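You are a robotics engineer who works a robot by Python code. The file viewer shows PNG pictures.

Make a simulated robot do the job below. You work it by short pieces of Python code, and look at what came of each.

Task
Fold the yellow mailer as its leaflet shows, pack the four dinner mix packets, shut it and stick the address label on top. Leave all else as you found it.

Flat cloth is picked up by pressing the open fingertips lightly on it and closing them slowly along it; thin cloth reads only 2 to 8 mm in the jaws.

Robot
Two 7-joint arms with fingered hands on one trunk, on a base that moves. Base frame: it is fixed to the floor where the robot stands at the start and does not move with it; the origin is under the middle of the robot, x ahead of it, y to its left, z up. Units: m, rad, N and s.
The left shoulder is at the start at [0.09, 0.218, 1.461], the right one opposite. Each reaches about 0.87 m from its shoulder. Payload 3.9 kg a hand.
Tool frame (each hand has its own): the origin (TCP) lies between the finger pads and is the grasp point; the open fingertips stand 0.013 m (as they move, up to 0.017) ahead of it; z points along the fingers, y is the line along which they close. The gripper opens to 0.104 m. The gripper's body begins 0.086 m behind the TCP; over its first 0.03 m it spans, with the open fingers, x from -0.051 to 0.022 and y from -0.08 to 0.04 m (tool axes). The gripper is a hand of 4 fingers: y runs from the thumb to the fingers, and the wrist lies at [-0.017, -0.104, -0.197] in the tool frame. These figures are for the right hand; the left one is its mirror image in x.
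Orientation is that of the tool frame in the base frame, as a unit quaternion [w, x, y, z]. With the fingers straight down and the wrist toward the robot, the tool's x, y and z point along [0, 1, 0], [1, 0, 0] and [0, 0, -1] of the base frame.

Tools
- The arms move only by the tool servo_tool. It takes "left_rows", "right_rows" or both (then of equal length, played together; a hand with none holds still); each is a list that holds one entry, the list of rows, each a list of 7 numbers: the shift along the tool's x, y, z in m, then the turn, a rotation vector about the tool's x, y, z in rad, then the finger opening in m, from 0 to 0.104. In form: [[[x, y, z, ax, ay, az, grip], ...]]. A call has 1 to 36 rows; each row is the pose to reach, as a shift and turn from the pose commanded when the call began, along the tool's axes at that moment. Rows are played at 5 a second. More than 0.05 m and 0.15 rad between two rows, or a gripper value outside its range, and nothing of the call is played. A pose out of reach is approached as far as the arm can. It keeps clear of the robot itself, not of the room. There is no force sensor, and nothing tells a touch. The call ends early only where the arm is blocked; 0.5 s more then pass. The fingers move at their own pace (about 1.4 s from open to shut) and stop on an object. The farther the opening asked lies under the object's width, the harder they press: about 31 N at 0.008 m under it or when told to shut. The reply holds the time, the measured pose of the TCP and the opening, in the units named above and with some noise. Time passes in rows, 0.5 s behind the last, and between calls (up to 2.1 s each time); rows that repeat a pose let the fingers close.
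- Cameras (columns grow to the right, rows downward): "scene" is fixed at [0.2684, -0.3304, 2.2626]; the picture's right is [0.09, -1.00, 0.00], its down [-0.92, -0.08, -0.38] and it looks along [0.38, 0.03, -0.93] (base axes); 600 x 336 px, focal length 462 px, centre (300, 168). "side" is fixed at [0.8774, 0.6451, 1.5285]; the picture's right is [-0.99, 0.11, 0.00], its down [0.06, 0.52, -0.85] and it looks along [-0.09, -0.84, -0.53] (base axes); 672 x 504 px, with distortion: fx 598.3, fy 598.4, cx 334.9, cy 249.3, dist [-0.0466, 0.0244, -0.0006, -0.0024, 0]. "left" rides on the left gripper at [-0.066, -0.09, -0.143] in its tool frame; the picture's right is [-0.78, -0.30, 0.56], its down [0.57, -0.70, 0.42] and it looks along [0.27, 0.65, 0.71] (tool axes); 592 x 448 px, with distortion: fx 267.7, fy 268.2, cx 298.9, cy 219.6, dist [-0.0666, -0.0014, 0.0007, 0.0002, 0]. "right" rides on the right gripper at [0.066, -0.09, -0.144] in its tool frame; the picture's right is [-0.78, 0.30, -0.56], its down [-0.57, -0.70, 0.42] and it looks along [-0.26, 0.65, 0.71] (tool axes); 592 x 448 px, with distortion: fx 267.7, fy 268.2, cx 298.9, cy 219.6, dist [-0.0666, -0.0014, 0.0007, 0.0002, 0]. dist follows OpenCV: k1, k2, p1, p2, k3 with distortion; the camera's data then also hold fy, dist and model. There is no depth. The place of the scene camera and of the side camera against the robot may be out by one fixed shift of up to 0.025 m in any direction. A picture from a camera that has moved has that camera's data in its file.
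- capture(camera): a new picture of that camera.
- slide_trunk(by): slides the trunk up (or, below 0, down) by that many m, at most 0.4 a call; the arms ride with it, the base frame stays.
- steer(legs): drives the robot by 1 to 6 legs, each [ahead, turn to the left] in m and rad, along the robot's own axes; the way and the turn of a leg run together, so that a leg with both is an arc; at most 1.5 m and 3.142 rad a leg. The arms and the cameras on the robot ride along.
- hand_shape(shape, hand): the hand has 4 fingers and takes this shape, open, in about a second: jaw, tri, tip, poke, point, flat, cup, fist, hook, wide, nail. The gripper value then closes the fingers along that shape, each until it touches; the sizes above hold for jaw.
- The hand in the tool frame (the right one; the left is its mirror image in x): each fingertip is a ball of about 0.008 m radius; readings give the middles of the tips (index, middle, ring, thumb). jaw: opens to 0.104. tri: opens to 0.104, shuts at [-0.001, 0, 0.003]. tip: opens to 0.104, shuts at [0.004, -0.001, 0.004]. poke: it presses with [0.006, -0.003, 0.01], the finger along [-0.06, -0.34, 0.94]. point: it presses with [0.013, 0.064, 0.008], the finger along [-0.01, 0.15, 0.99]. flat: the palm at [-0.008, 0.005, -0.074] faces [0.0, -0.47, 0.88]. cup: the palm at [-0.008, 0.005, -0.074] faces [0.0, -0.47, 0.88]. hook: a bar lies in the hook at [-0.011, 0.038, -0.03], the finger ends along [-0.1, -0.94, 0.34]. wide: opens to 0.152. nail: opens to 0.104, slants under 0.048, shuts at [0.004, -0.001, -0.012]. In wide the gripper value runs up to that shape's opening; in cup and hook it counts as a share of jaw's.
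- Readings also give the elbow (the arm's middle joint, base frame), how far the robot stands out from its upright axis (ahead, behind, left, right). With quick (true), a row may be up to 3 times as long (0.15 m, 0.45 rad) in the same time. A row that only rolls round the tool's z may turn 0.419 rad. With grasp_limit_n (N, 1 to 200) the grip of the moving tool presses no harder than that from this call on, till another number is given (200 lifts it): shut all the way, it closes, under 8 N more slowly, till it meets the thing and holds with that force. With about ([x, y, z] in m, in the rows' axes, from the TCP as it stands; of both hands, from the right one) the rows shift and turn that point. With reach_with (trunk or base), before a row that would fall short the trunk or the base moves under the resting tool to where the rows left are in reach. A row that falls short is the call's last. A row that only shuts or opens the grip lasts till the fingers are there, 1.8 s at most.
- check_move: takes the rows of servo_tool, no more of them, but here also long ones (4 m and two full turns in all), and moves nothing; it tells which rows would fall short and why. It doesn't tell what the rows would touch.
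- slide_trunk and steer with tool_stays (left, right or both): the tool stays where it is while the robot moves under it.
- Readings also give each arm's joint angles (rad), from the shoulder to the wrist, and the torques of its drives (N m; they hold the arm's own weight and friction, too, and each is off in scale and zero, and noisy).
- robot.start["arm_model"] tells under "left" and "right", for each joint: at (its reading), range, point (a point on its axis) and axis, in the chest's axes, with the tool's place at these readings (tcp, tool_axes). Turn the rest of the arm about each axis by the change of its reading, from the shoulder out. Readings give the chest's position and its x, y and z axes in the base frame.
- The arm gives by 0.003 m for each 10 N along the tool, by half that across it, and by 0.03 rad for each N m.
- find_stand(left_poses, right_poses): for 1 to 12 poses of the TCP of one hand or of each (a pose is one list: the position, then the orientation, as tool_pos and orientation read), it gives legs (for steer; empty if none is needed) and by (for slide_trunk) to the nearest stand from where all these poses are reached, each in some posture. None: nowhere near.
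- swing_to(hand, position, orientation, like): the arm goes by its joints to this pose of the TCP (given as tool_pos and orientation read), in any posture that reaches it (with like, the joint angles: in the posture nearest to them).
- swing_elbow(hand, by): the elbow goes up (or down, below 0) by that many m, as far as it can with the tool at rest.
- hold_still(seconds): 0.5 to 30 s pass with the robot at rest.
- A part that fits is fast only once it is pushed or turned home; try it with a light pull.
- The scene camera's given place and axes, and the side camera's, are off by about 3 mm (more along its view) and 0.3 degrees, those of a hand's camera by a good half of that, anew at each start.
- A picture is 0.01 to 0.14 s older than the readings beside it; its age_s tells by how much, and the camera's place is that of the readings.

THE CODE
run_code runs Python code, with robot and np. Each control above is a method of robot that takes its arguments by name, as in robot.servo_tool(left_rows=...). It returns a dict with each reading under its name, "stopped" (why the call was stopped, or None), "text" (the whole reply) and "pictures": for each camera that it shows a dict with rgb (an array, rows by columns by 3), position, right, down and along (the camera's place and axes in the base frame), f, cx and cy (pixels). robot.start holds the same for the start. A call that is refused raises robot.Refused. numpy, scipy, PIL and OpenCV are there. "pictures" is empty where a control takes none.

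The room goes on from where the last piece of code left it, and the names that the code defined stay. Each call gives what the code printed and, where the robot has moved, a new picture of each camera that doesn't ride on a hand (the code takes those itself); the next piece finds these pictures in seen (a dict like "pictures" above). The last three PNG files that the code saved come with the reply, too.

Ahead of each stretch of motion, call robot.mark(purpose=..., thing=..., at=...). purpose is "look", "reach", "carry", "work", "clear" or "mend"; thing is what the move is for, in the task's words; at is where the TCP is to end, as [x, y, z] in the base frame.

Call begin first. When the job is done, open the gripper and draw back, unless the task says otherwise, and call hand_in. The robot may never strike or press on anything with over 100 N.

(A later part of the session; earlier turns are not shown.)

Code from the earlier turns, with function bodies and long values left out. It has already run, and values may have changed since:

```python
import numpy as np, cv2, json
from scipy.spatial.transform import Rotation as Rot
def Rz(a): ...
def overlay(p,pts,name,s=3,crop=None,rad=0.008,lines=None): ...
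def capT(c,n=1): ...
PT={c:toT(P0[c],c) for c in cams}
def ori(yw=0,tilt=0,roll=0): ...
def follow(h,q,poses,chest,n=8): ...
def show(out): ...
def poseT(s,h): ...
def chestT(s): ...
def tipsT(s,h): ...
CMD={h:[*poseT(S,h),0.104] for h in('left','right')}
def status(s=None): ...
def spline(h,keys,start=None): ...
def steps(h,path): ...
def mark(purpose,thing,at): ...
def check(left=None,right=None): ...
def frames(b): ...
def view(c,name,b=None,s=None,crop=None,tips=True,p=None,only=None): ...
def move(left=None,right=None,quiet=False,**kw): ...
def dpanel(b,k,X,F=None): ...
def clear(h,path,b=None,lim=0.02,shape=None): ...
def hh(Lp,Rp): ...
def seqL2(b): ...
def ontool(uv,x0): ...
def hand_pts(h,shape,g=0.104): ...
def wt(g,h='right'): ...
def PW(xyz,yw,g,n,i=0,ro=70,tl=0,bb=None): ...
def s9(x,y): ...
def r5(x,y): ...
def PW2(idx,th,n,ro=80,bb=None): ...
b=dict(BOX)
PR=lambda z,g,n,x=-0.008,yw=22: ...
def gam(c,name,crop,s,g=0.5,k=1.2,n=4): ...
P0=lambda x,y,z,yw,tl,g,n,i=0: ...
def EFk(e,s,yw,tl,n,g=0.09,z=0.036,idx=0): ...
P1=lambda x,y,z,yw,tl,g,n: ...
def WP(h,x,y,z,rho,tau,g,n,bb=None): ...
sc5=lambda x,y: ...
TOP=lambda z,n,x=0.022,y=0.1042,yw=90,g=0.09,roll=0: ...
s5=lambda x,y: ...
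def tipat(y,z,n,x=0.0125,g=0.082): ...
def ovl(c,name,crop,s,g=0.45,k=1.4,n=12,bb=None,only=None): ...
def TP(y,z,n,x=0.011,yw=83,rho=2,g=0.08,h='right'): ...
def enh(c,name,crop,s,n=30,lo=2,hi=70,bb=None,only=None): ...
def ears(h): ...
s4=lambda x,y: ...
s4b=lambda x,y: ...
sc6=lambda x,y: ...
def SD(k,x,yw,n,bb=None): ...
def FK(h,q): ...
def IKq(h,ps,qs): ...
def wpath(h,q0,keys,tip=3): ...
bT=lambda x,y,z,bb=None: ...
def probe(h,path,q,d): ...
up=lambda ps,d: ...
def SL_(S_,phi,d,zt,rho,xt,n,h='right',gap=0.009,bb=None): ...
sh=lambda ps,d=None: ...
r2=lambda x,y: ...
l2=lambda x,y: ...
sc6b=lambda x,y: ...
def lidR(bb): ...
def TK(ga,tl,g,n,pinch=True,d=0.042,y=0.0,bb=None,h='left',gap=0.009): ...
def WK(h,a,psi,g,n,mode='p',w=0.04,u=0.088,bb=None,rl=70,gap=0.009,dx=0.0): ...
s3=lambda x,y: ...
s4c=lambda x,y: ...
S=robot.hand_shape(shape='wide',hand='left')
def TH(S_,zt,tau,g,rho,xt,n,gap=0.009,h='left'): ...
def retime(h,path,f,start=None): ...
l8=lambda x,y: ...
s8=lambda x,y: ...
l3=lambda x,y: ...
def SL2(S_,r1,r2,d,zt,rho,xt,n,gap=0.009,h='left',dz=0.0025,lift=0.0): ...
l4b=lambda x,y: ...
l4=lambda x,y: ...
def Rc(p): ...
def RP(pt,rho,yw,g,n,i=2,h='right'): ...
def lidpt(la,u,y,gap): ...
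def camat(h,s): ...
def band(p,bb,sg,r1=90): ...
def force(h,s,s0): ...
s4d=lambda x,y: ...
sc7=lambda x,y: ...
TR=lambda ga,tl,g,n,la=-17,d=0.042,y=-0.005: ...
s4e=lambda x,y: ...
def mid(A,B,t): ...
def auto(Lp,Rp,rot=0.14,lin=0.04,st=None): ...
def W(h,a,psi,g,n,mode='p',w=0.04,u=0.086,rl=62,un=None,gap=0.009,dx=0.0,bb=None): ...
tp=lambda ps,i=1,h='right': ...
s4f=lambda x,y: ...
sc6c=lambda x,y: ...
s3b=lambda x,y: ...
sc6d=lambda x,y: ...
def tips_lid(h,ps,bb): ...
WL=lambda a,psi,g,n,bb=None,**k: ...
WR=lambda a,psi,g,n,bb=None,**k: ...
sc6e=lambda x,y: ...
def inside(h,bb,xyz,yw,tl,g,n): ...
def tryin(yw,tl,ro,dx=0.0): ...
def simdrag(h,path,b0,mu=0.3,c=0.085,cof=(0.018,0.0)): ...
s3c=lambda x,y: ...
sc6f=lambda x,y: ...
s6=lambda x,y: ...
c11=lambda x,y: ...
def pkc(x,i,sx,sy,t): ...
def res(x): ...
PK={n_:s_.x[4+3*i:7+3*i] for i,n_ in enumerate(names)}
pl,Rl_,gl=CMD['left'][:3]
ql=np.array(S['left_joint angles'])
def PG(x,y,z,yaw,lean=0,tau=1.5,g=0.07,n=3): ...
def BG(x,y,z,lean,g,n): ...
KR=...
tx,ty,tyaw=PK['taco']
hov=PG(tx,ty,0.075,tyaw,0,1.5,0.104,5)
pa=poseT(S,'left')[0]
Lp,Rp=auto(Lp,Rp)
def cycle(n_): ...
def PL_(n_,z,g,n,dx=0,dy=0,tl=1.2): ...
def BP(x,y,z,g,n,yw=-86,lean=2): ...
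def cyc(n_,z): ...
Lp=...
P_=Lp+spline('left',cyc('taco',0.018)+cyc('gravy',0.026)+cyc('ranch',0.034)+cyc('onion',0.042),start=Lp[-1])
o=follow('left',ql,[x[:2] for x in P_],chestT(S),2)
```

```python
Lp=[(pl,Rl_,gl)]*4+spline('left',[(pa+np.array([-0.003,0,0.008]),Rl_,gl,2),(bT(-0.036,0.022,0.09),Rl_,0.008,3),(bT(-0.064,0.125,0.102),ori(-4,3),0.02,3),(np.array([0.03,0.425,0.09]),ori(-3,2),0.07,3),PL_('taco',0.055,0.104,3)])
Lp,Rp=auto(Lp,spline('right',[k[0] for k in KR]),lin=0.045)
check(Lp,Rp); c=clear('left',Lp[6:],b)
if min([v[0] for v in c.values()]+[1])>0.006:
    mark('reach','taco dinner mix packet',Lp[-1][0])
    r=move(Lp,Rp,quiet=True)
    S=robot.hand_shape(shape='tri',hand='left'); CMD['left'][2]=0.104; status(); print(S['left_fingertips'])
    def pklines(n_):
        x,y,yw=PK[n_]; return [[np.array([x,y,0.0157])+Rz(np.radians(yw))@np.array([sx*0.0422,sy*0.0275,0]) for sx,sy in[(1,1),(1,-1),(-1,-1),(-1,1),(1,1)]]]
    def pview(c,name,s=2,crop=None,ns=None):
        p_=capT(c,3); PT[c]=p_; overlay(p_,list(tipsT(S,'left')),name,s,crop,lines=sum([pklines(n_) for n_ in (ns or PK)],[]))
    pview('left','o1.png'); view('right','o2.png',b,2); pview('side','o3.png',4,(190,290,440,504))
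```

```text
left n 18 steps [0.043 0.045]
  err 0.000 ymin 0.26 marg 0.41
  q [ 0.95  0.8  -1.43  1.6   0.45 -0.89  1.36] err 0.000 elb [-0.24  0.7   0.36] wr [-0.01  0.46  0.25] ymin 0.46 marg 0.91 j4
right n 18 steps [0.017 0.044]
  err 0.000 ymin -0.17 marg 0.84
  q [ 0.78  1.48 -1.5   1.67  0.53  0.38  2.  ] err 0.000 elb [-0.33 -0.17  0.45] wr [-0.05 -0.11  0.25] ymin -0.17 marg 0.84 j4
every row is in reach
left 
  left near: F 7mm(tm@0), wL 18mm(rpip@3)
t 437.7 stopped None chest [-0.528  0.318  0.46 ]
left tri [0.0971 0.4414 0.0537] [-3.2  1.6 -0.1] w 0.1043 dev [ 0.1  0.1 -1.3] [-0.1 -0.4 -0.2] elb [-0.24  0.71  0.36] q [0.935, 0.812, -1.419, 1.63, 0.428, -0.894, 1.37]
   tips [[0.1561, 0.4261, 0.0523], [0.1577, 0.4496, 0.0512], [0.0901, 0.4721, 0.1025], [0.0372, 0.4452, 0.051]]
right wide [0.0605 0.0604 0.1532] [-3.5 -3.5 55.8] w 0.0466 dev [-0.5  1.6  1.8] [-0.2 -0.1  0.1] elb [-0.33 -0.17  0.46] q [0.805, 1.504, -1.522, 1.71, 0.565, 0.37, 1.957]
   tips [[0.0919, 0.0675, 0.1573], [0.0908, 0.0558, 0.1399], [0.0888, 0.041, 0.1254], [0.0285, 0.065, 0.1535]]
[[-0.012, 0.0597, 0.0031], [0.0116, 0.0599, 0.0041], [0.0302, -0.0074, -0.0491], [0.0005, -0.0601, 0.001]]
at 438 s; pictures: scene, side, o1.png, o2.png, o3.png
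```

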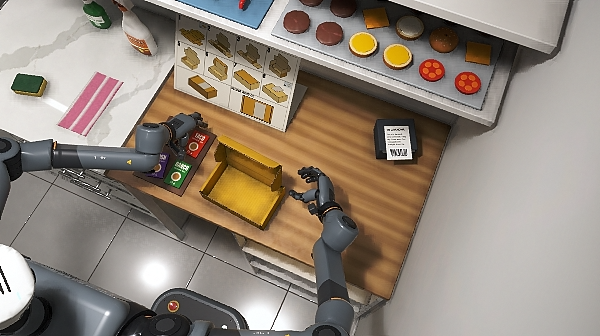

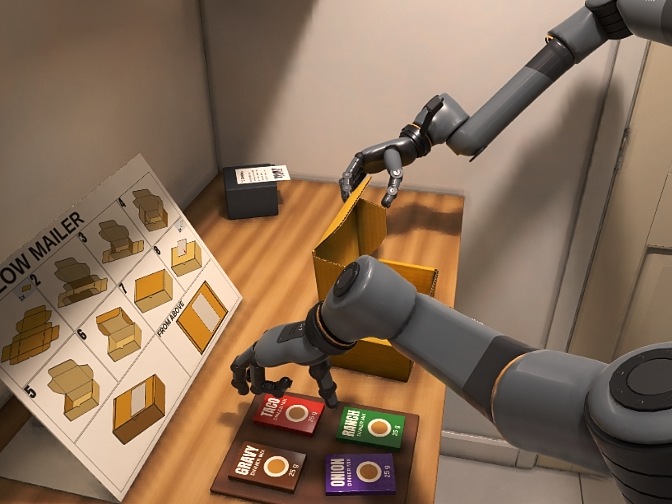

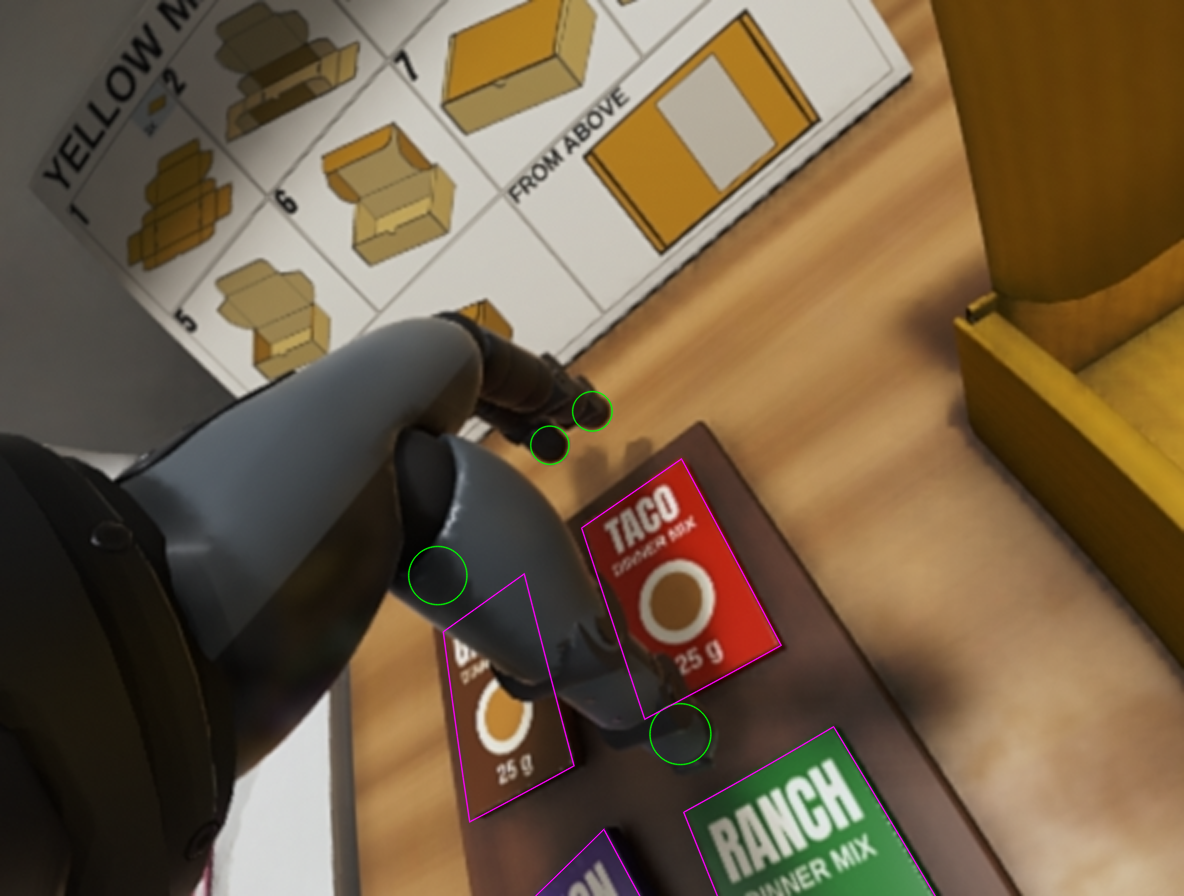

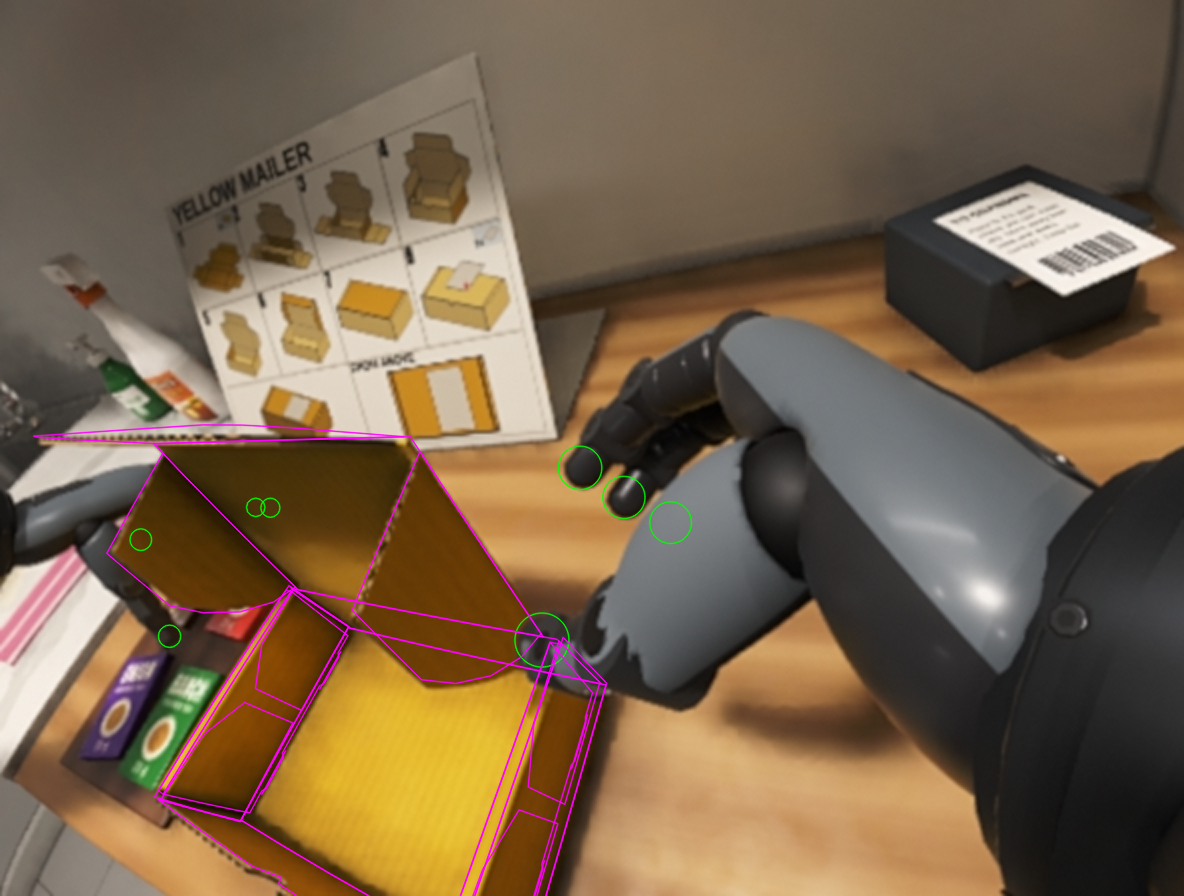

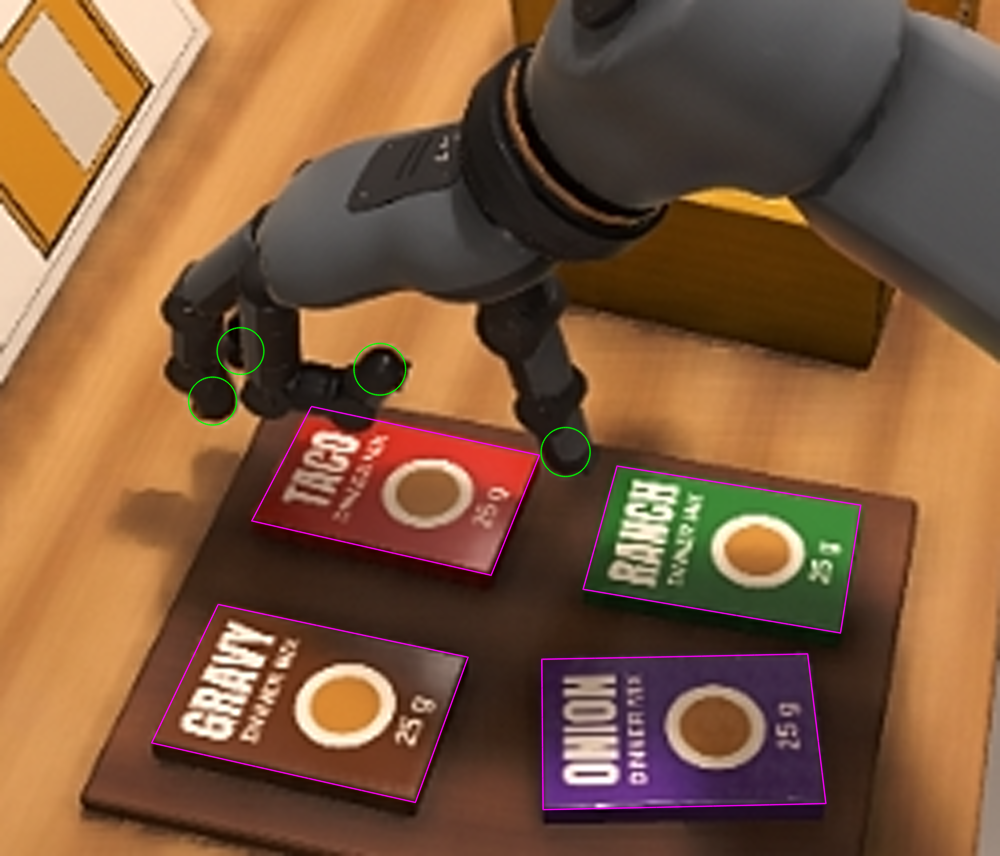

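```python
Lp=spline('left',[PL_('taco',0.026,0.095,2),PL_('taco',0.0155,0.094,2)])
gp=PL_('taco',0.0155,0.07,1)[:3]
Lp+=[gp,gp]
mark('reach','taco dinner mix packet',gp[0])
r=move(Lp,None,grasp_limit_n=12)
print(S['left_fingertips'])
pview('left','o1.png',3,(230,150,480,420)); pview('side','o2.png',6,(205,350,365,470))
```

```text
t 439.8 stopped None chest [-0.529  0.318  0.461]
left tri [0.0978 0.4404 0.0181] [-3.2  1.4 -0.1] w 0.079 dev [ 0.8 -0.8  2.6] [-0.1 -0.2 -0.2] elb [-0.24  0.7   0.34] q [0.902, 0.747, -1.45, 1.52, 0.375, -0.827, 1.396]
   tips [[0.142, 0.4267, 0.0151], [0.1439, 0.4484, 0.0151], [0.0908, 0.472, 0.0739], [0.0461, 0.4435, 0.0148]]
right wide [0.0589 0.0583 0.1541] [-3.5 -3.5 55.8] w 0.0466 dev [-2.1 -0.5  2.7] [-0.2 -0.1  0.1] elb [-0.33 -0.17  0.46] q [0.801, 1.501, -1.52, 1.707, 0.569, 0.37, 1.951]
   tips [[0.0903, 0.0654, 0.1582], [0.0892, 0.0537, 0.1408], [0.0872, 0.0388, 0.1263], [0.0269, 0.0628, 0.1544]]
[[-0.0112, 0.0448, 0.0041], [0.0105, 0.0455, 0.0041], [0.031, -0.0073, -0.0561], [0.0002, -0.0518, 0.002]]
at 440 s; pictures: scene, side, o1.png, o2.png
```

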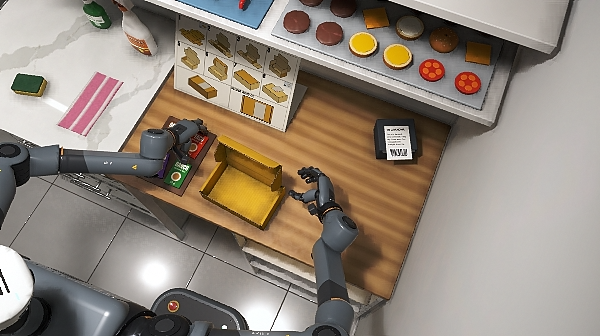

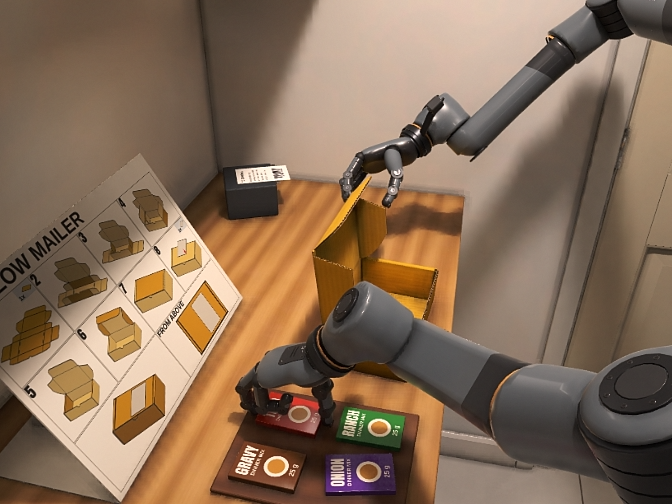

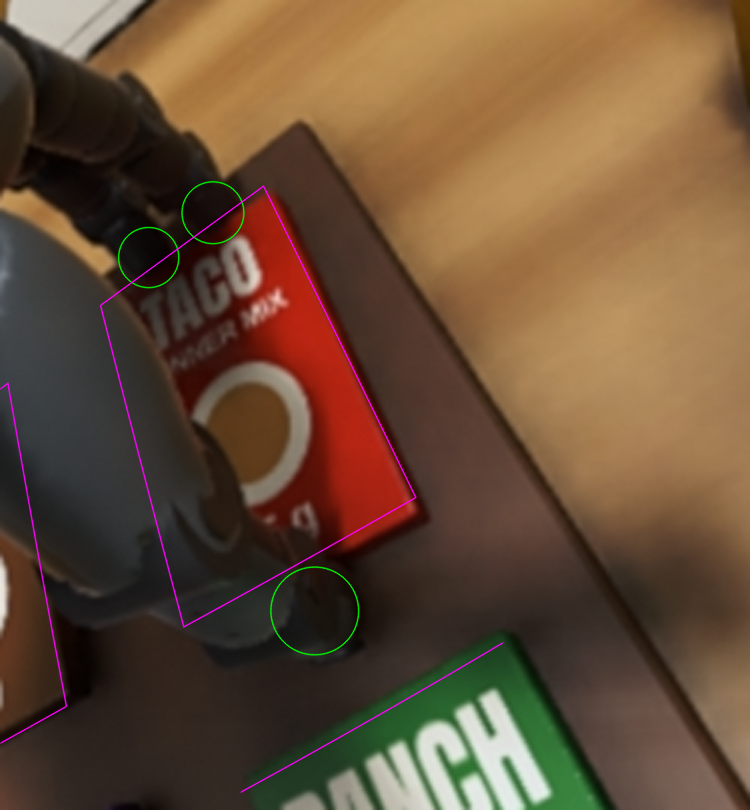

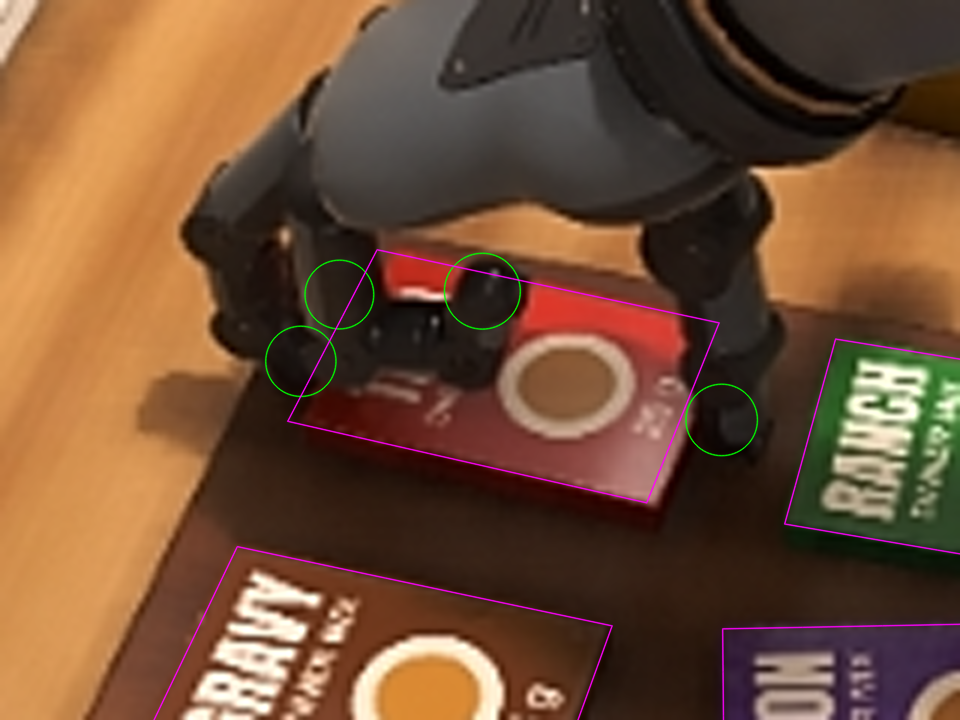

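```python
Lp=spline('left',[PL_('taco',0.026,0.07,2),PL_('taco',0.05,0.07,2,-0.003,-0.002)])
mark('carry','taco dinner mix packet',bT(-0.018,-0.006,0.016))
r=move(Lp,None)
print(S['left_fingertips'])
pview('left','o1.png',3,(230,150,480,420),ns=['ranch']); pview('side','o2.png',6,(205,330,365,450),ns=['ranch'])
```

```text
t 441.0 stopped None chest [-0.529  0.319  0.461]
left tri [0.0936 0.4394 0.0503] [-3.2  1.5 -0.2] w 0.0793 dev [-0.4  0.2  0.3] [-0.2 -0.3 -0.2] elb [-0.24  0.71  0.35] q [0.923, 0.805, -1.421, 1.628, 0.41, -0.894, 1.379]
   tips [[0.1392, 0.4255, 0.0471], [0.1397, 0.4473, 0.0474], [0.088, 0.4702, 0.114], [0.0439, 0.4423, 0.0454]]
right wide [0.0614 0.0594 0.1525] [-3.5 -3.5 55.9] w 0.0466 dev [0.4 0.7 1.1] [-0.1 -0.   0.1] elb [-0.33 -0.17  0.46] q [0.801, 1.501, -1.522, 1.709, 0.569, 0.37, 1.951]
   tips [[0.0928, 0.0666, 0.1566], [0.0917, 0.0549, 0.1391], [0.0897, 0.0401, 0.1246], [0.0295, 0.064, 0.1528]]
[[-0.0113, 0.0462, 0.0045], [0.0105, 0.0455, 0.0041], [0.0302, -0.0056, -0.064], [0.0001, -0.0499, 0.0036]]
at 441 s; pictures: scene, side, o1.png, o2.png
```

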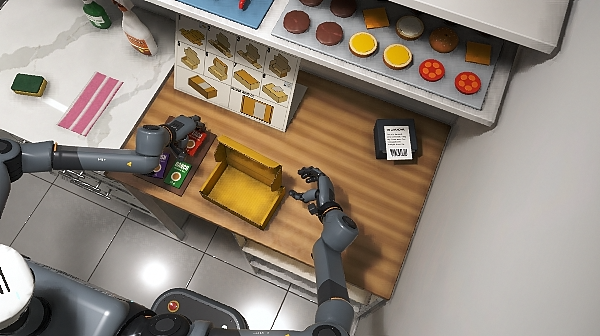

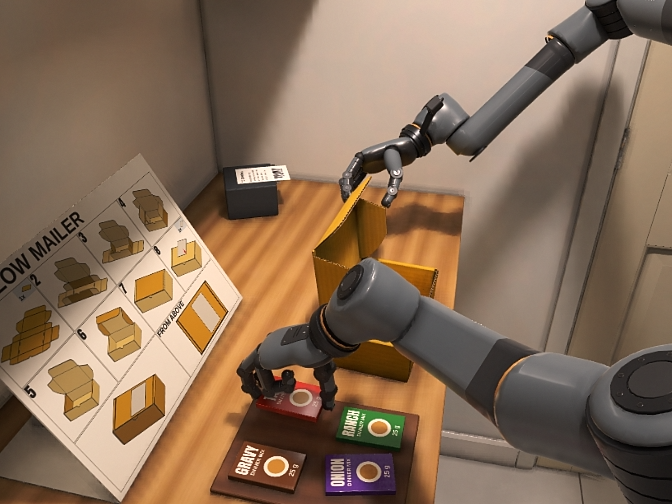

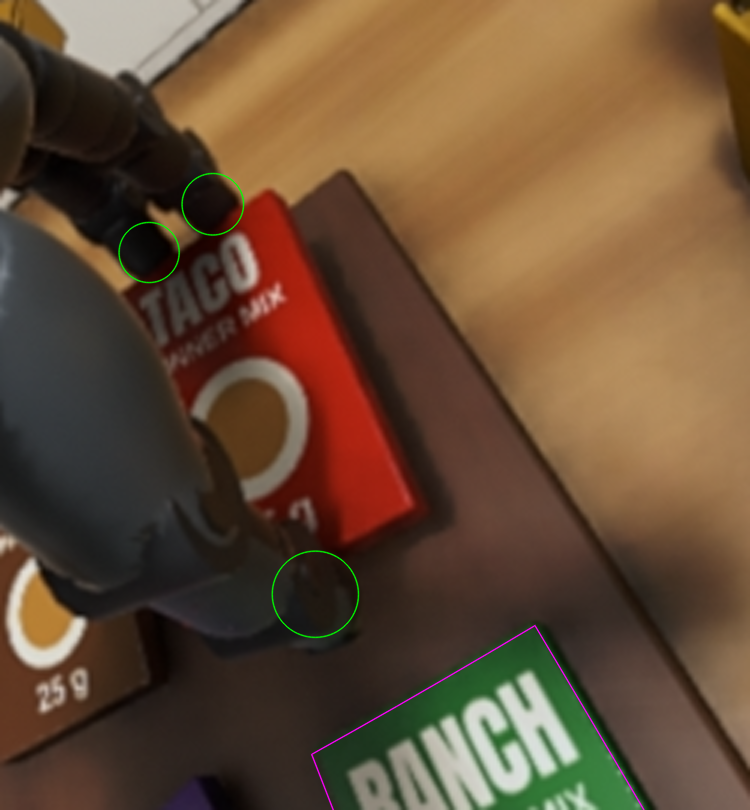

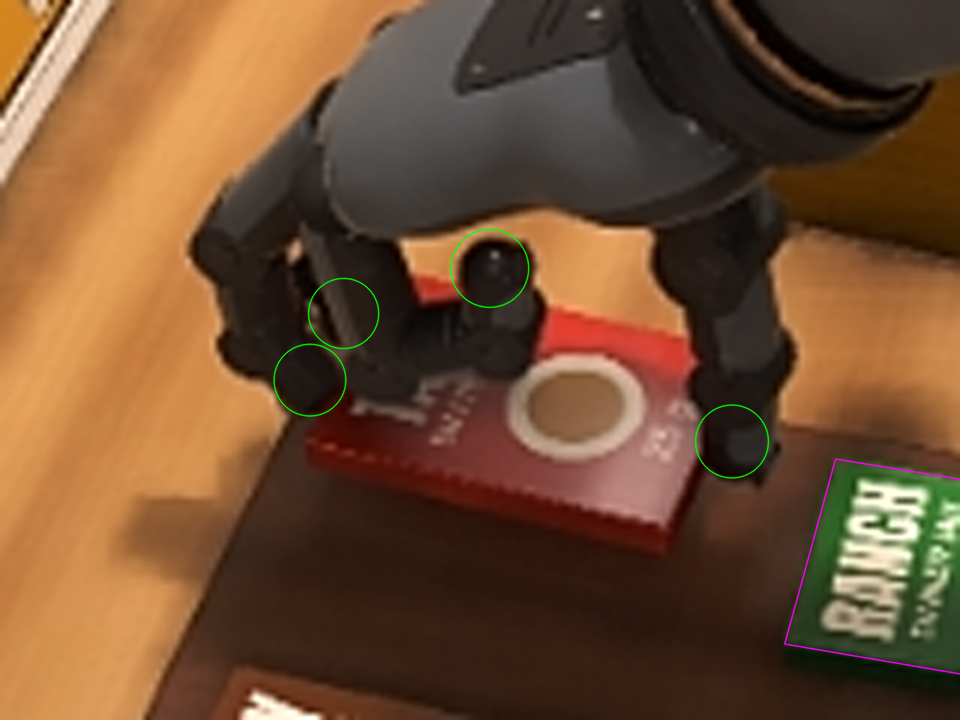

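```python
def pclear(path,bb):
    best={}; F=frames(bb); C=np.array([[sx*0.0275,sy*0.042-0.002,z] for sx in(-1,0,1) for sy in(-1,-.5,0,.5,1) for z in(0.003,0.011)])
    for j,ps in enumerate(path):
        X=ps[0]+C@ps[1].T
        for k in ('F','B','SL','IL','rL','IR','wL','wR','lid','tuck'):
            d=dpanel(bb,k,X,F).min()
            if d<best.get(k,(0.025,))[0]: best[k]=(round(d*1000)/1000,j)
    print('  packet',best); return best
def carry_keys(z,g=0.07): return [BP(-0.068,0.125,0.106,g,6,-42),BP(-0.034,0.008,0.094,g,6,-78,3),BP(-0.019,-0.006,max(0.05,z+0.022),g,3,-82,3),BP(-0.018,-0.006,z,g,3,-82,3)]
def back_keys(n_,z): return [BP(-0.018,-0.006,z+0.002,0.092,2,-82,3),BP(-0.030,0.002,0.092,0.092,3,-79,3),BP(-0.07,0.125,0.10,0.094,5,-42),PL_(n_,0.06,0.096,6,-0.008,-0.006),PL_(n_,0.026,0.095,2),PL_(n_,0.0158,0.094,1)]
Lp,_=auto(spline('left',carry_keys(0.0158)),None,lin=0.045)
Lb,_=auto(spline('left',back_keys('gravy',0.0158),start=Lp[-1]),None,lin=0.045,st={'left':Lp[-1]})
check(Lp+Lb,None); clear('left',[(x[0],x[1],0.08) for x in Lp],b); pclear(Lp,b); clear('left',Lb,b); hh(Lp+Lb,[CMD['right']]); print(len(Lp),len(Lb))
```

```text
left n 39 steps [0.044 0.139]
  err 0.000 ymin 0.29 marg 0.38
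  q [ 0.9   0.93 -1.49  1.55  0.41 -0.69  1.39] err 0.000 elb [-0.26  0.74  0.36] wr [-0.01  0.55  0.21] ymin 0.55 marg 0.96 j4
every row is in reach
left 
  left near: wL 12mm(wrist@18), table 5mm(itip@18), base 1mm(itip@18)
  packet {'SL': (0.021, 4), 'IL': (0.023, 4), 'rL': (0.021, 4), 'F': (0.006, 13)}
  left near: table 5mm(itip@19), base 2mm(itip@0), wL 12mm(wrist@0), board -12mm(ttip@19)
  hand-hand (np.float64(0.09), 'rpip', 'ttip', 22)
19 20
at 441 s; pictures: scene, side
```

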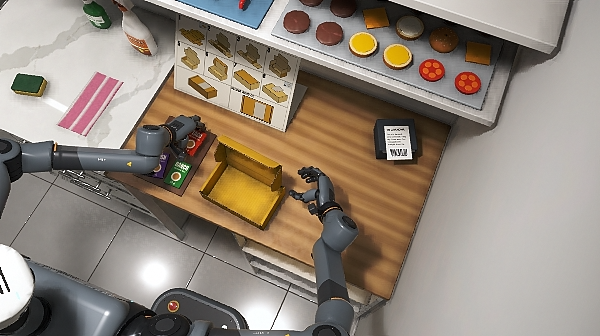

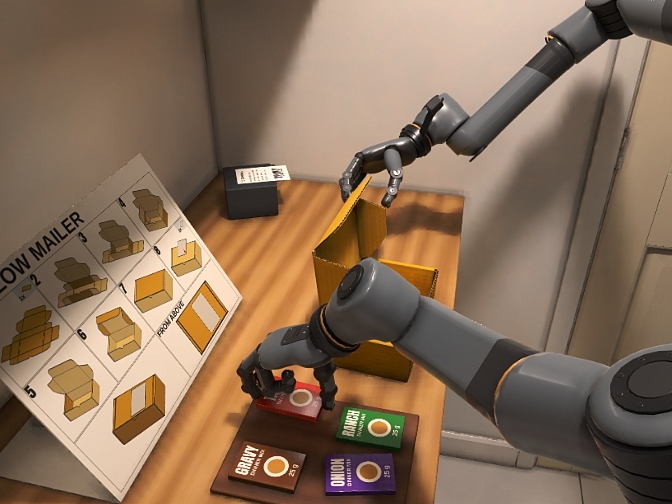

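```python
def carry_keys(z,g=0.07): return [BP(-0.068,0.125,0.106,g,6,-42),BP(-0.026,0.006,0.096,g,6,-79,3),BP(-0.017,-0.006,max(0.05,z+0.022),g,3,-82,3),BP(-0.017,-0.006,z,g,3,-82,3)]
Lp,_=auto(spline('left',carry_keys(0.0158)),None,lin=0.045)
c=clear('left',[(x[0],x[1],0.08) for x in Lp],b); pclear(Lp,b)
r=move(Lp,None)
view('left','o1.png',b,2); view('right','o2.png',b,2); ovl('scene','o3.png',(160,100,330,255),6,g=0.8,k=1.2,n=4)
```

```text
left near: wL 11mm(wrist@18), table 5mm(itip@18), base 1mm(itip@18)
  packet {'SL': (0.021, 4), 'IL': (0.023, 4), 'rL': (0.021, 4), 'F': (0.012, 13)}
t 445.3 stopped None chest [-0.529  0.317  0.46 ]
left tri [-0.0118  0.2159  0.0154] [-86.5   1.7   2.9] w 0.0803 dev [ 0.6  0.8 -0.4] [-0.1  0.1 -0. ] elb [-0.16  0.57  0.42] q [1.393, 0.393, -1.852, 1.443, 1.726, -0.297, -0.398]
   tips [[-0.0199, 0.1707, 0.0129], [0.0017, 0.1711, 0.0132], [0.0146, 0.2251, 0.0806], [-0.0149, 0.2671, 0.0111]]
right wide [0.059  0.0602 0.1531] [-3.5 -3.5 55.9] w 0.0466 dev [-1.9  1.4  1.7] [-0.1 -0.   0.1] elb [-0.33 -0.17  0.46] q [0.805, 1.506, -1.524, 1.714, 0.565, 0.368, 1.957]
   tips [[0.0904, 0.0673, 0.1572], [0.0893, 0.0557, 0.1397], [0.0874, 0.0408, 0.1252], [0.0271, 0.0648, 0.1534]]
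at 445 s; pictures: scene, side, o1.png, o2.png, o3.png
```

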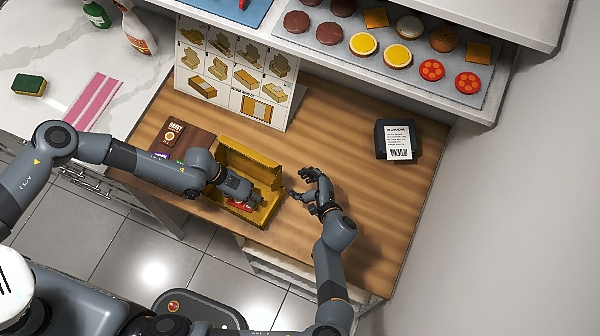

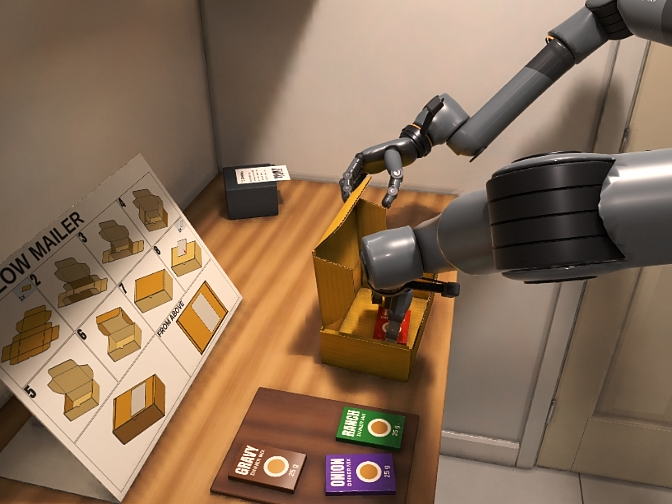

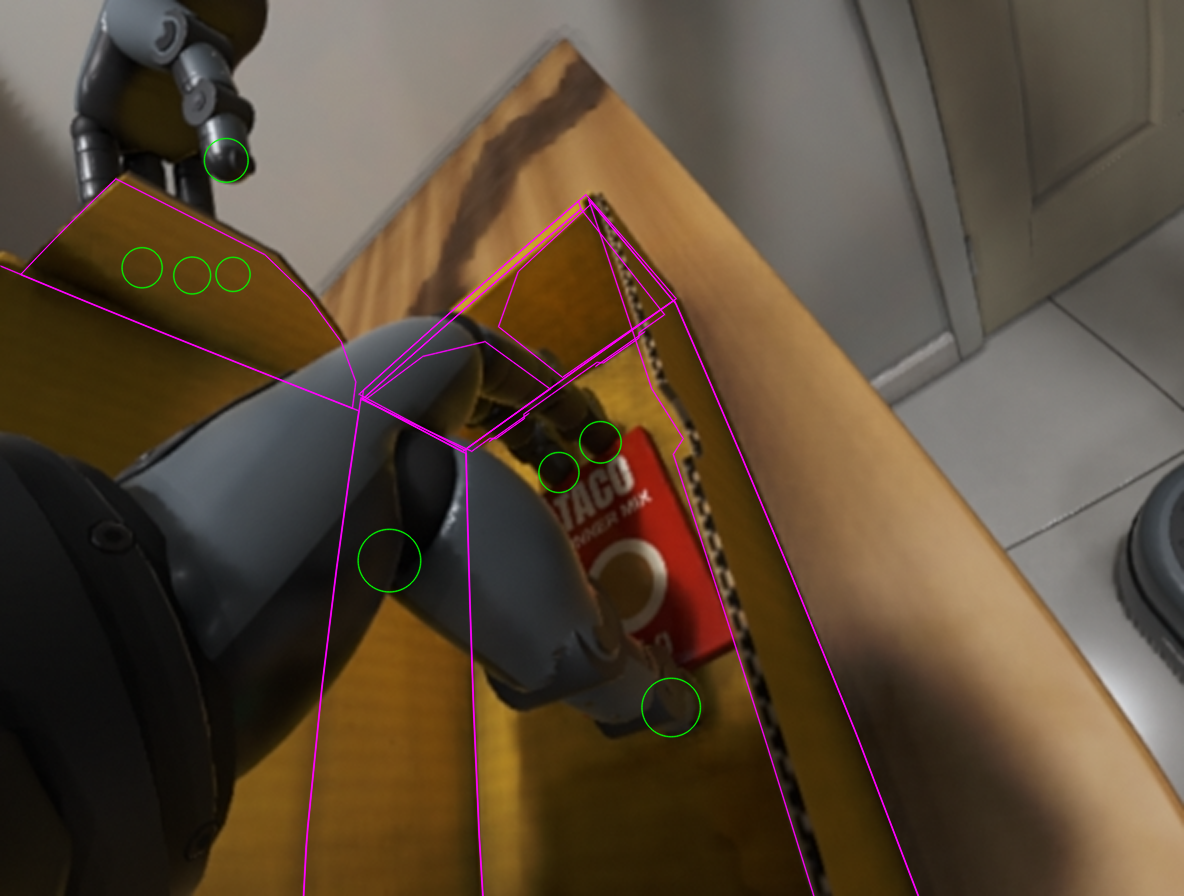

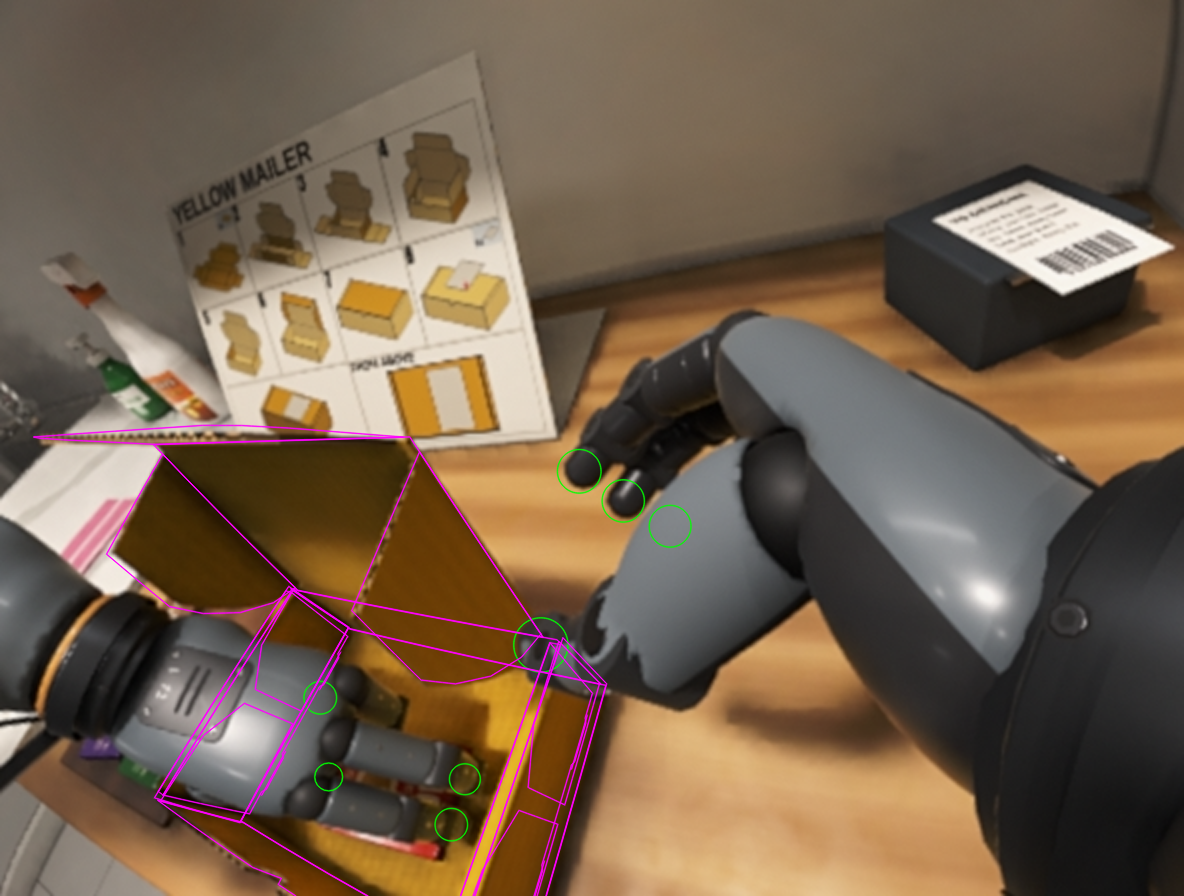

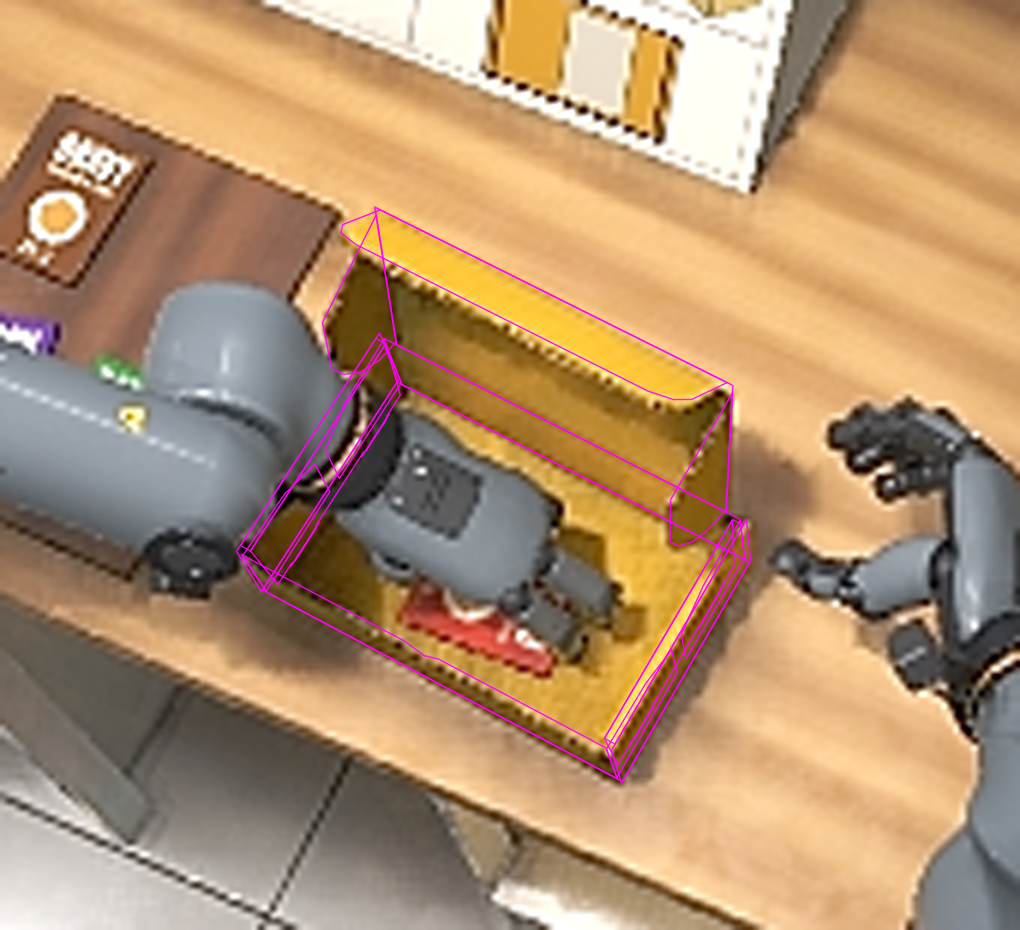

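```python
def back_keys(n_,z): return [BP(-0.017,-0.006,z+0.001,0.092,2,-82,3),BP(-0.028,0.002,0.092,0.092,3,-79,3),BP(-0.07,0.125,0.10,0.094,5,-42),PL_(n_,0.06,0.096,6,-0.008,-0.006),PL_(n_,0.027,0.095,2),PL_(n_,0.0158,0.094,2)]
def fetch(n_,z):
    Lb,_=auto(spline('left',back_keys(n_,z)),None,lin=0.045)
    gp=PL_(n_,0.0158,0.07,1)[:3]
    mark('reach',n_+' dinner mix packet',gp[0])
    move(Lb+[gp,gp],None); print(S['left_fingertips'])
fetch('gravy',0.0158)
pview('left','o1.png',3,(230,150,480,420)); gam('side','o2.png',(205,270,465,504),4,g=0.8,k=1.1)
```

```text
t 451.3 stopped None chest [-0.53   0.318  0.46 ]
left tri [0.0985 0.5305 0.0181] [-1.7  0.9 -0.2] w 0.0839 dev [ 0.5 -0.6  2.3] [-0.2  0.3 -0.3] elb [-0.27  0.74  0.36] q [0.876, 0.937, -1.454, 1.562, 0.426, -0.7, 1.351]
   tips [[0.1455, 0.5179, 0.0137], [0.1472, 0.5399, 0.0146], [0.091, 0.5613, 0.0759], [0.0485, 0.5332, 0.0145]]
right wide [0.0584 0.0604 0.1533] [-3.4 -3.4 55.8] w 0.0466 dev [-2.5  1.6  1.9] [-0.2 -0.1  0.2] elb [-0.32 -0.17  0.46] q [0.805, 1.503, -1.522, 1.71, 0.567, 0.37, 1.955]
   tips [[0.0898, 0.0676, 0.1574], [0.0888, 0.0559, 0.14], [0.0868, 0.041, 0.1255], [0.0265, 0.065, 0.1535]]
[[-0.0111, 0.0473, 0.0052], [0.0109, 0.0484, 0.0043], [0.0304, -0.0074, -0.0581], [0.0013, -0.0501, 0.0028]]
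at 451 s; pictures: scene, side, o1.png, o2.png
```

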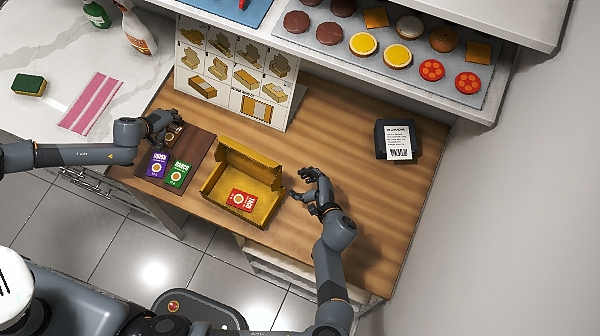

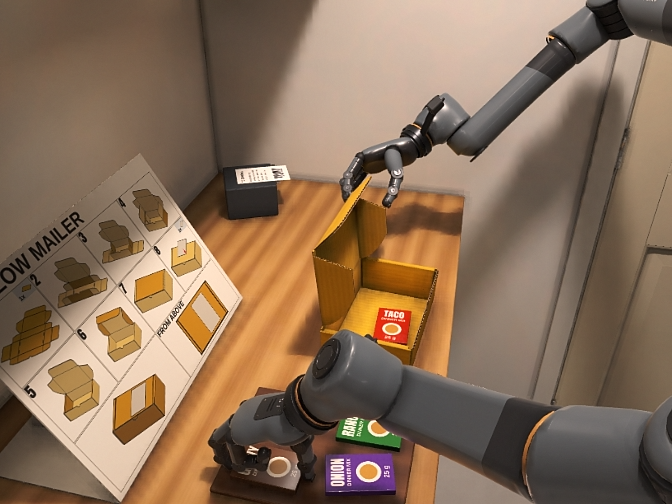

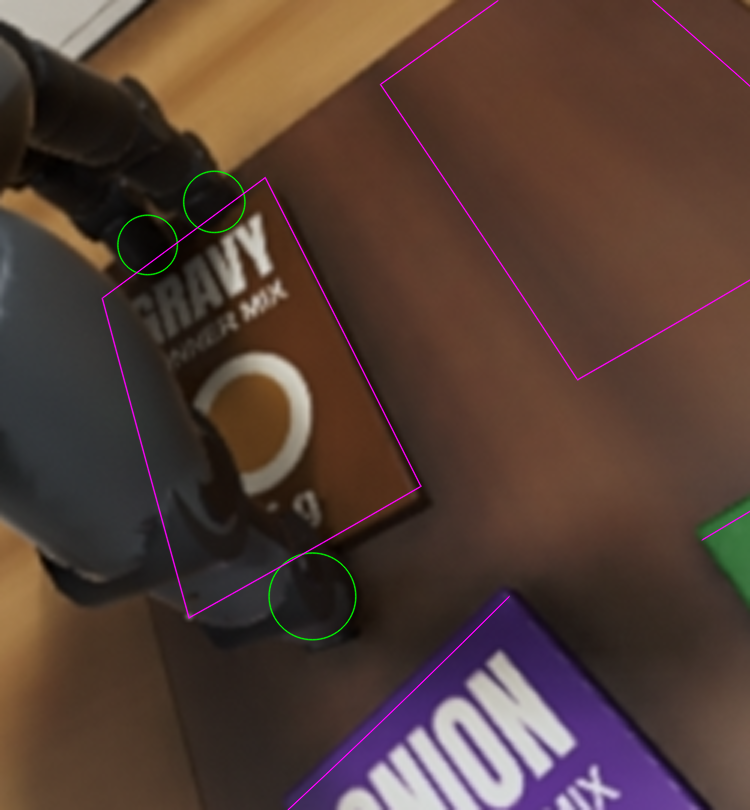

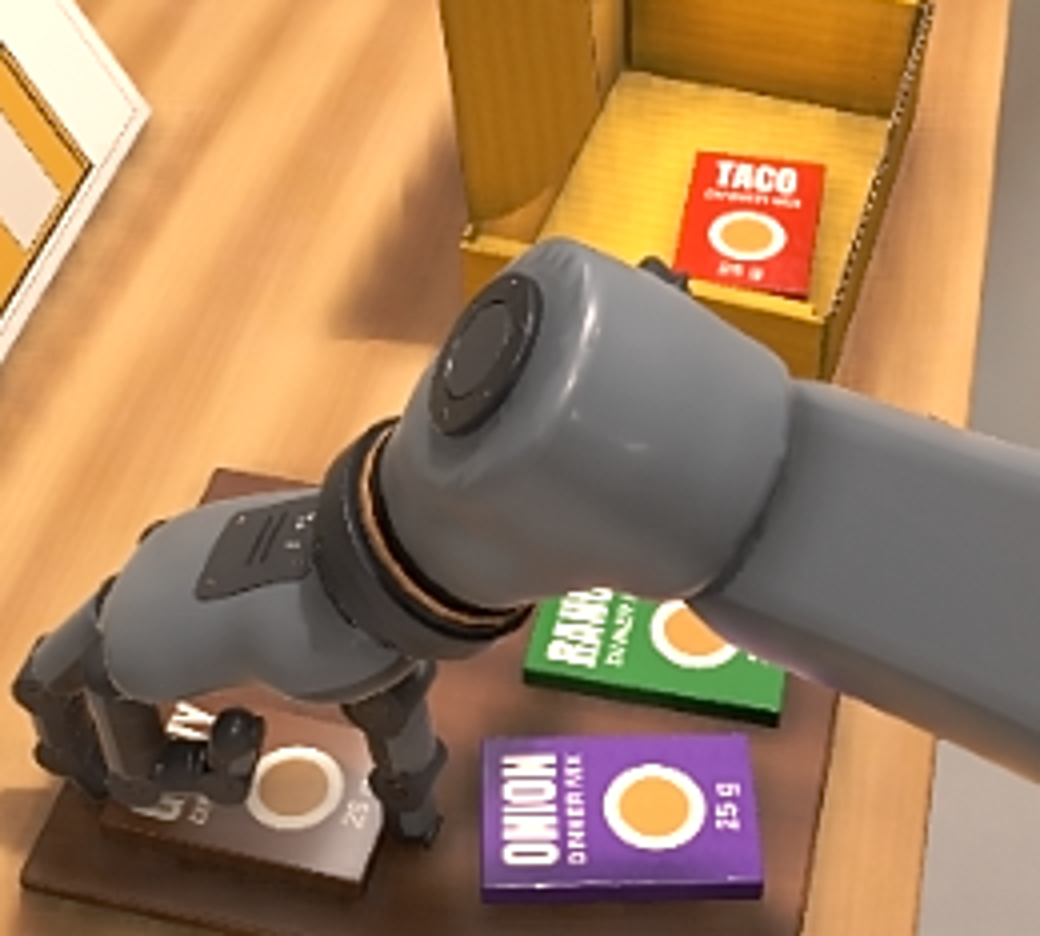

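```python
def put(n_,z):
    ks=[PL_(n_,0.027,0.07,2),PL_(n_,0.062,0.07,2,-0.006,-0.006)]+carry_keys(z)
    Lp,_=auto(spline('left',ks),None,lin=0.045)
    c=pclear(Lp,b); c2=clear('left',[(x[0],x[1],0.08) for x in Lp[5:]],b)
    assert min([v[0] for v in c.values()]+[1])>0.006
    mark('carry',n_+' dinner mix packet',Lp[-1][0])
    move(Lp,None); print(S['left_fingertips'])
put('gravy',0.0245)
view('left','o1.png',b,2); gam('side','o2.png',(205,270,465,504),4,g=0.8,k=1.1)
```

```text
packet {'F': (0.012, 17)}
  left near: wL 14mm(flange@17), table 13mm(itip@17), base 10mm(itip@17)
t 456.4 stopped None chest [-0.529  0.318  0.461]
left tri [-0.0137  0.2152  0.0239] [-86.6   1.5   3.2] w 0.0821 dev [-1.3  0.1 -0.6] [ 0.1 -0.2 -0.1] elb [-0.17  0.57  0.42] q [1.396, 0.41, -1.843, 1.473, 1.667, -0.304, -0.346]
   tips [[-0.0221, 0.1673, 0.0208], [0.0005, 0.1667, 0.0222], [0.012, 0.2238, 0.0883], [-0.0152, 0.2627, 0.0198]]
right wide [0.0601 0.0592 0.1527] [-3.5 -3.5 55.8] w 0.0466 dev [-0.9  0.4  1.3] [-0.2 -0.1  0.1] elb [-0.32 -0.17  0.46] q [0.803, 1.501, -1.522, 1.709, 0.569, 0.37, 1.951]
   tips [[0.0915, 0.0663, 0.1568], [0.0904, 0.0546, 0.1394], [0.0885, 0.0398, 0.1249], [0.0282, 0.0638, 0.153]]
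[[-0.0115, 0.0472, 0.0037], [0.0111, 0.0492, 0.0036], [0.0297, -0.0053, -0.063], [0.0011, -0.0476, 0.0029]]
at 456 s; pictures: scene, side, o1.png, o2.png
```

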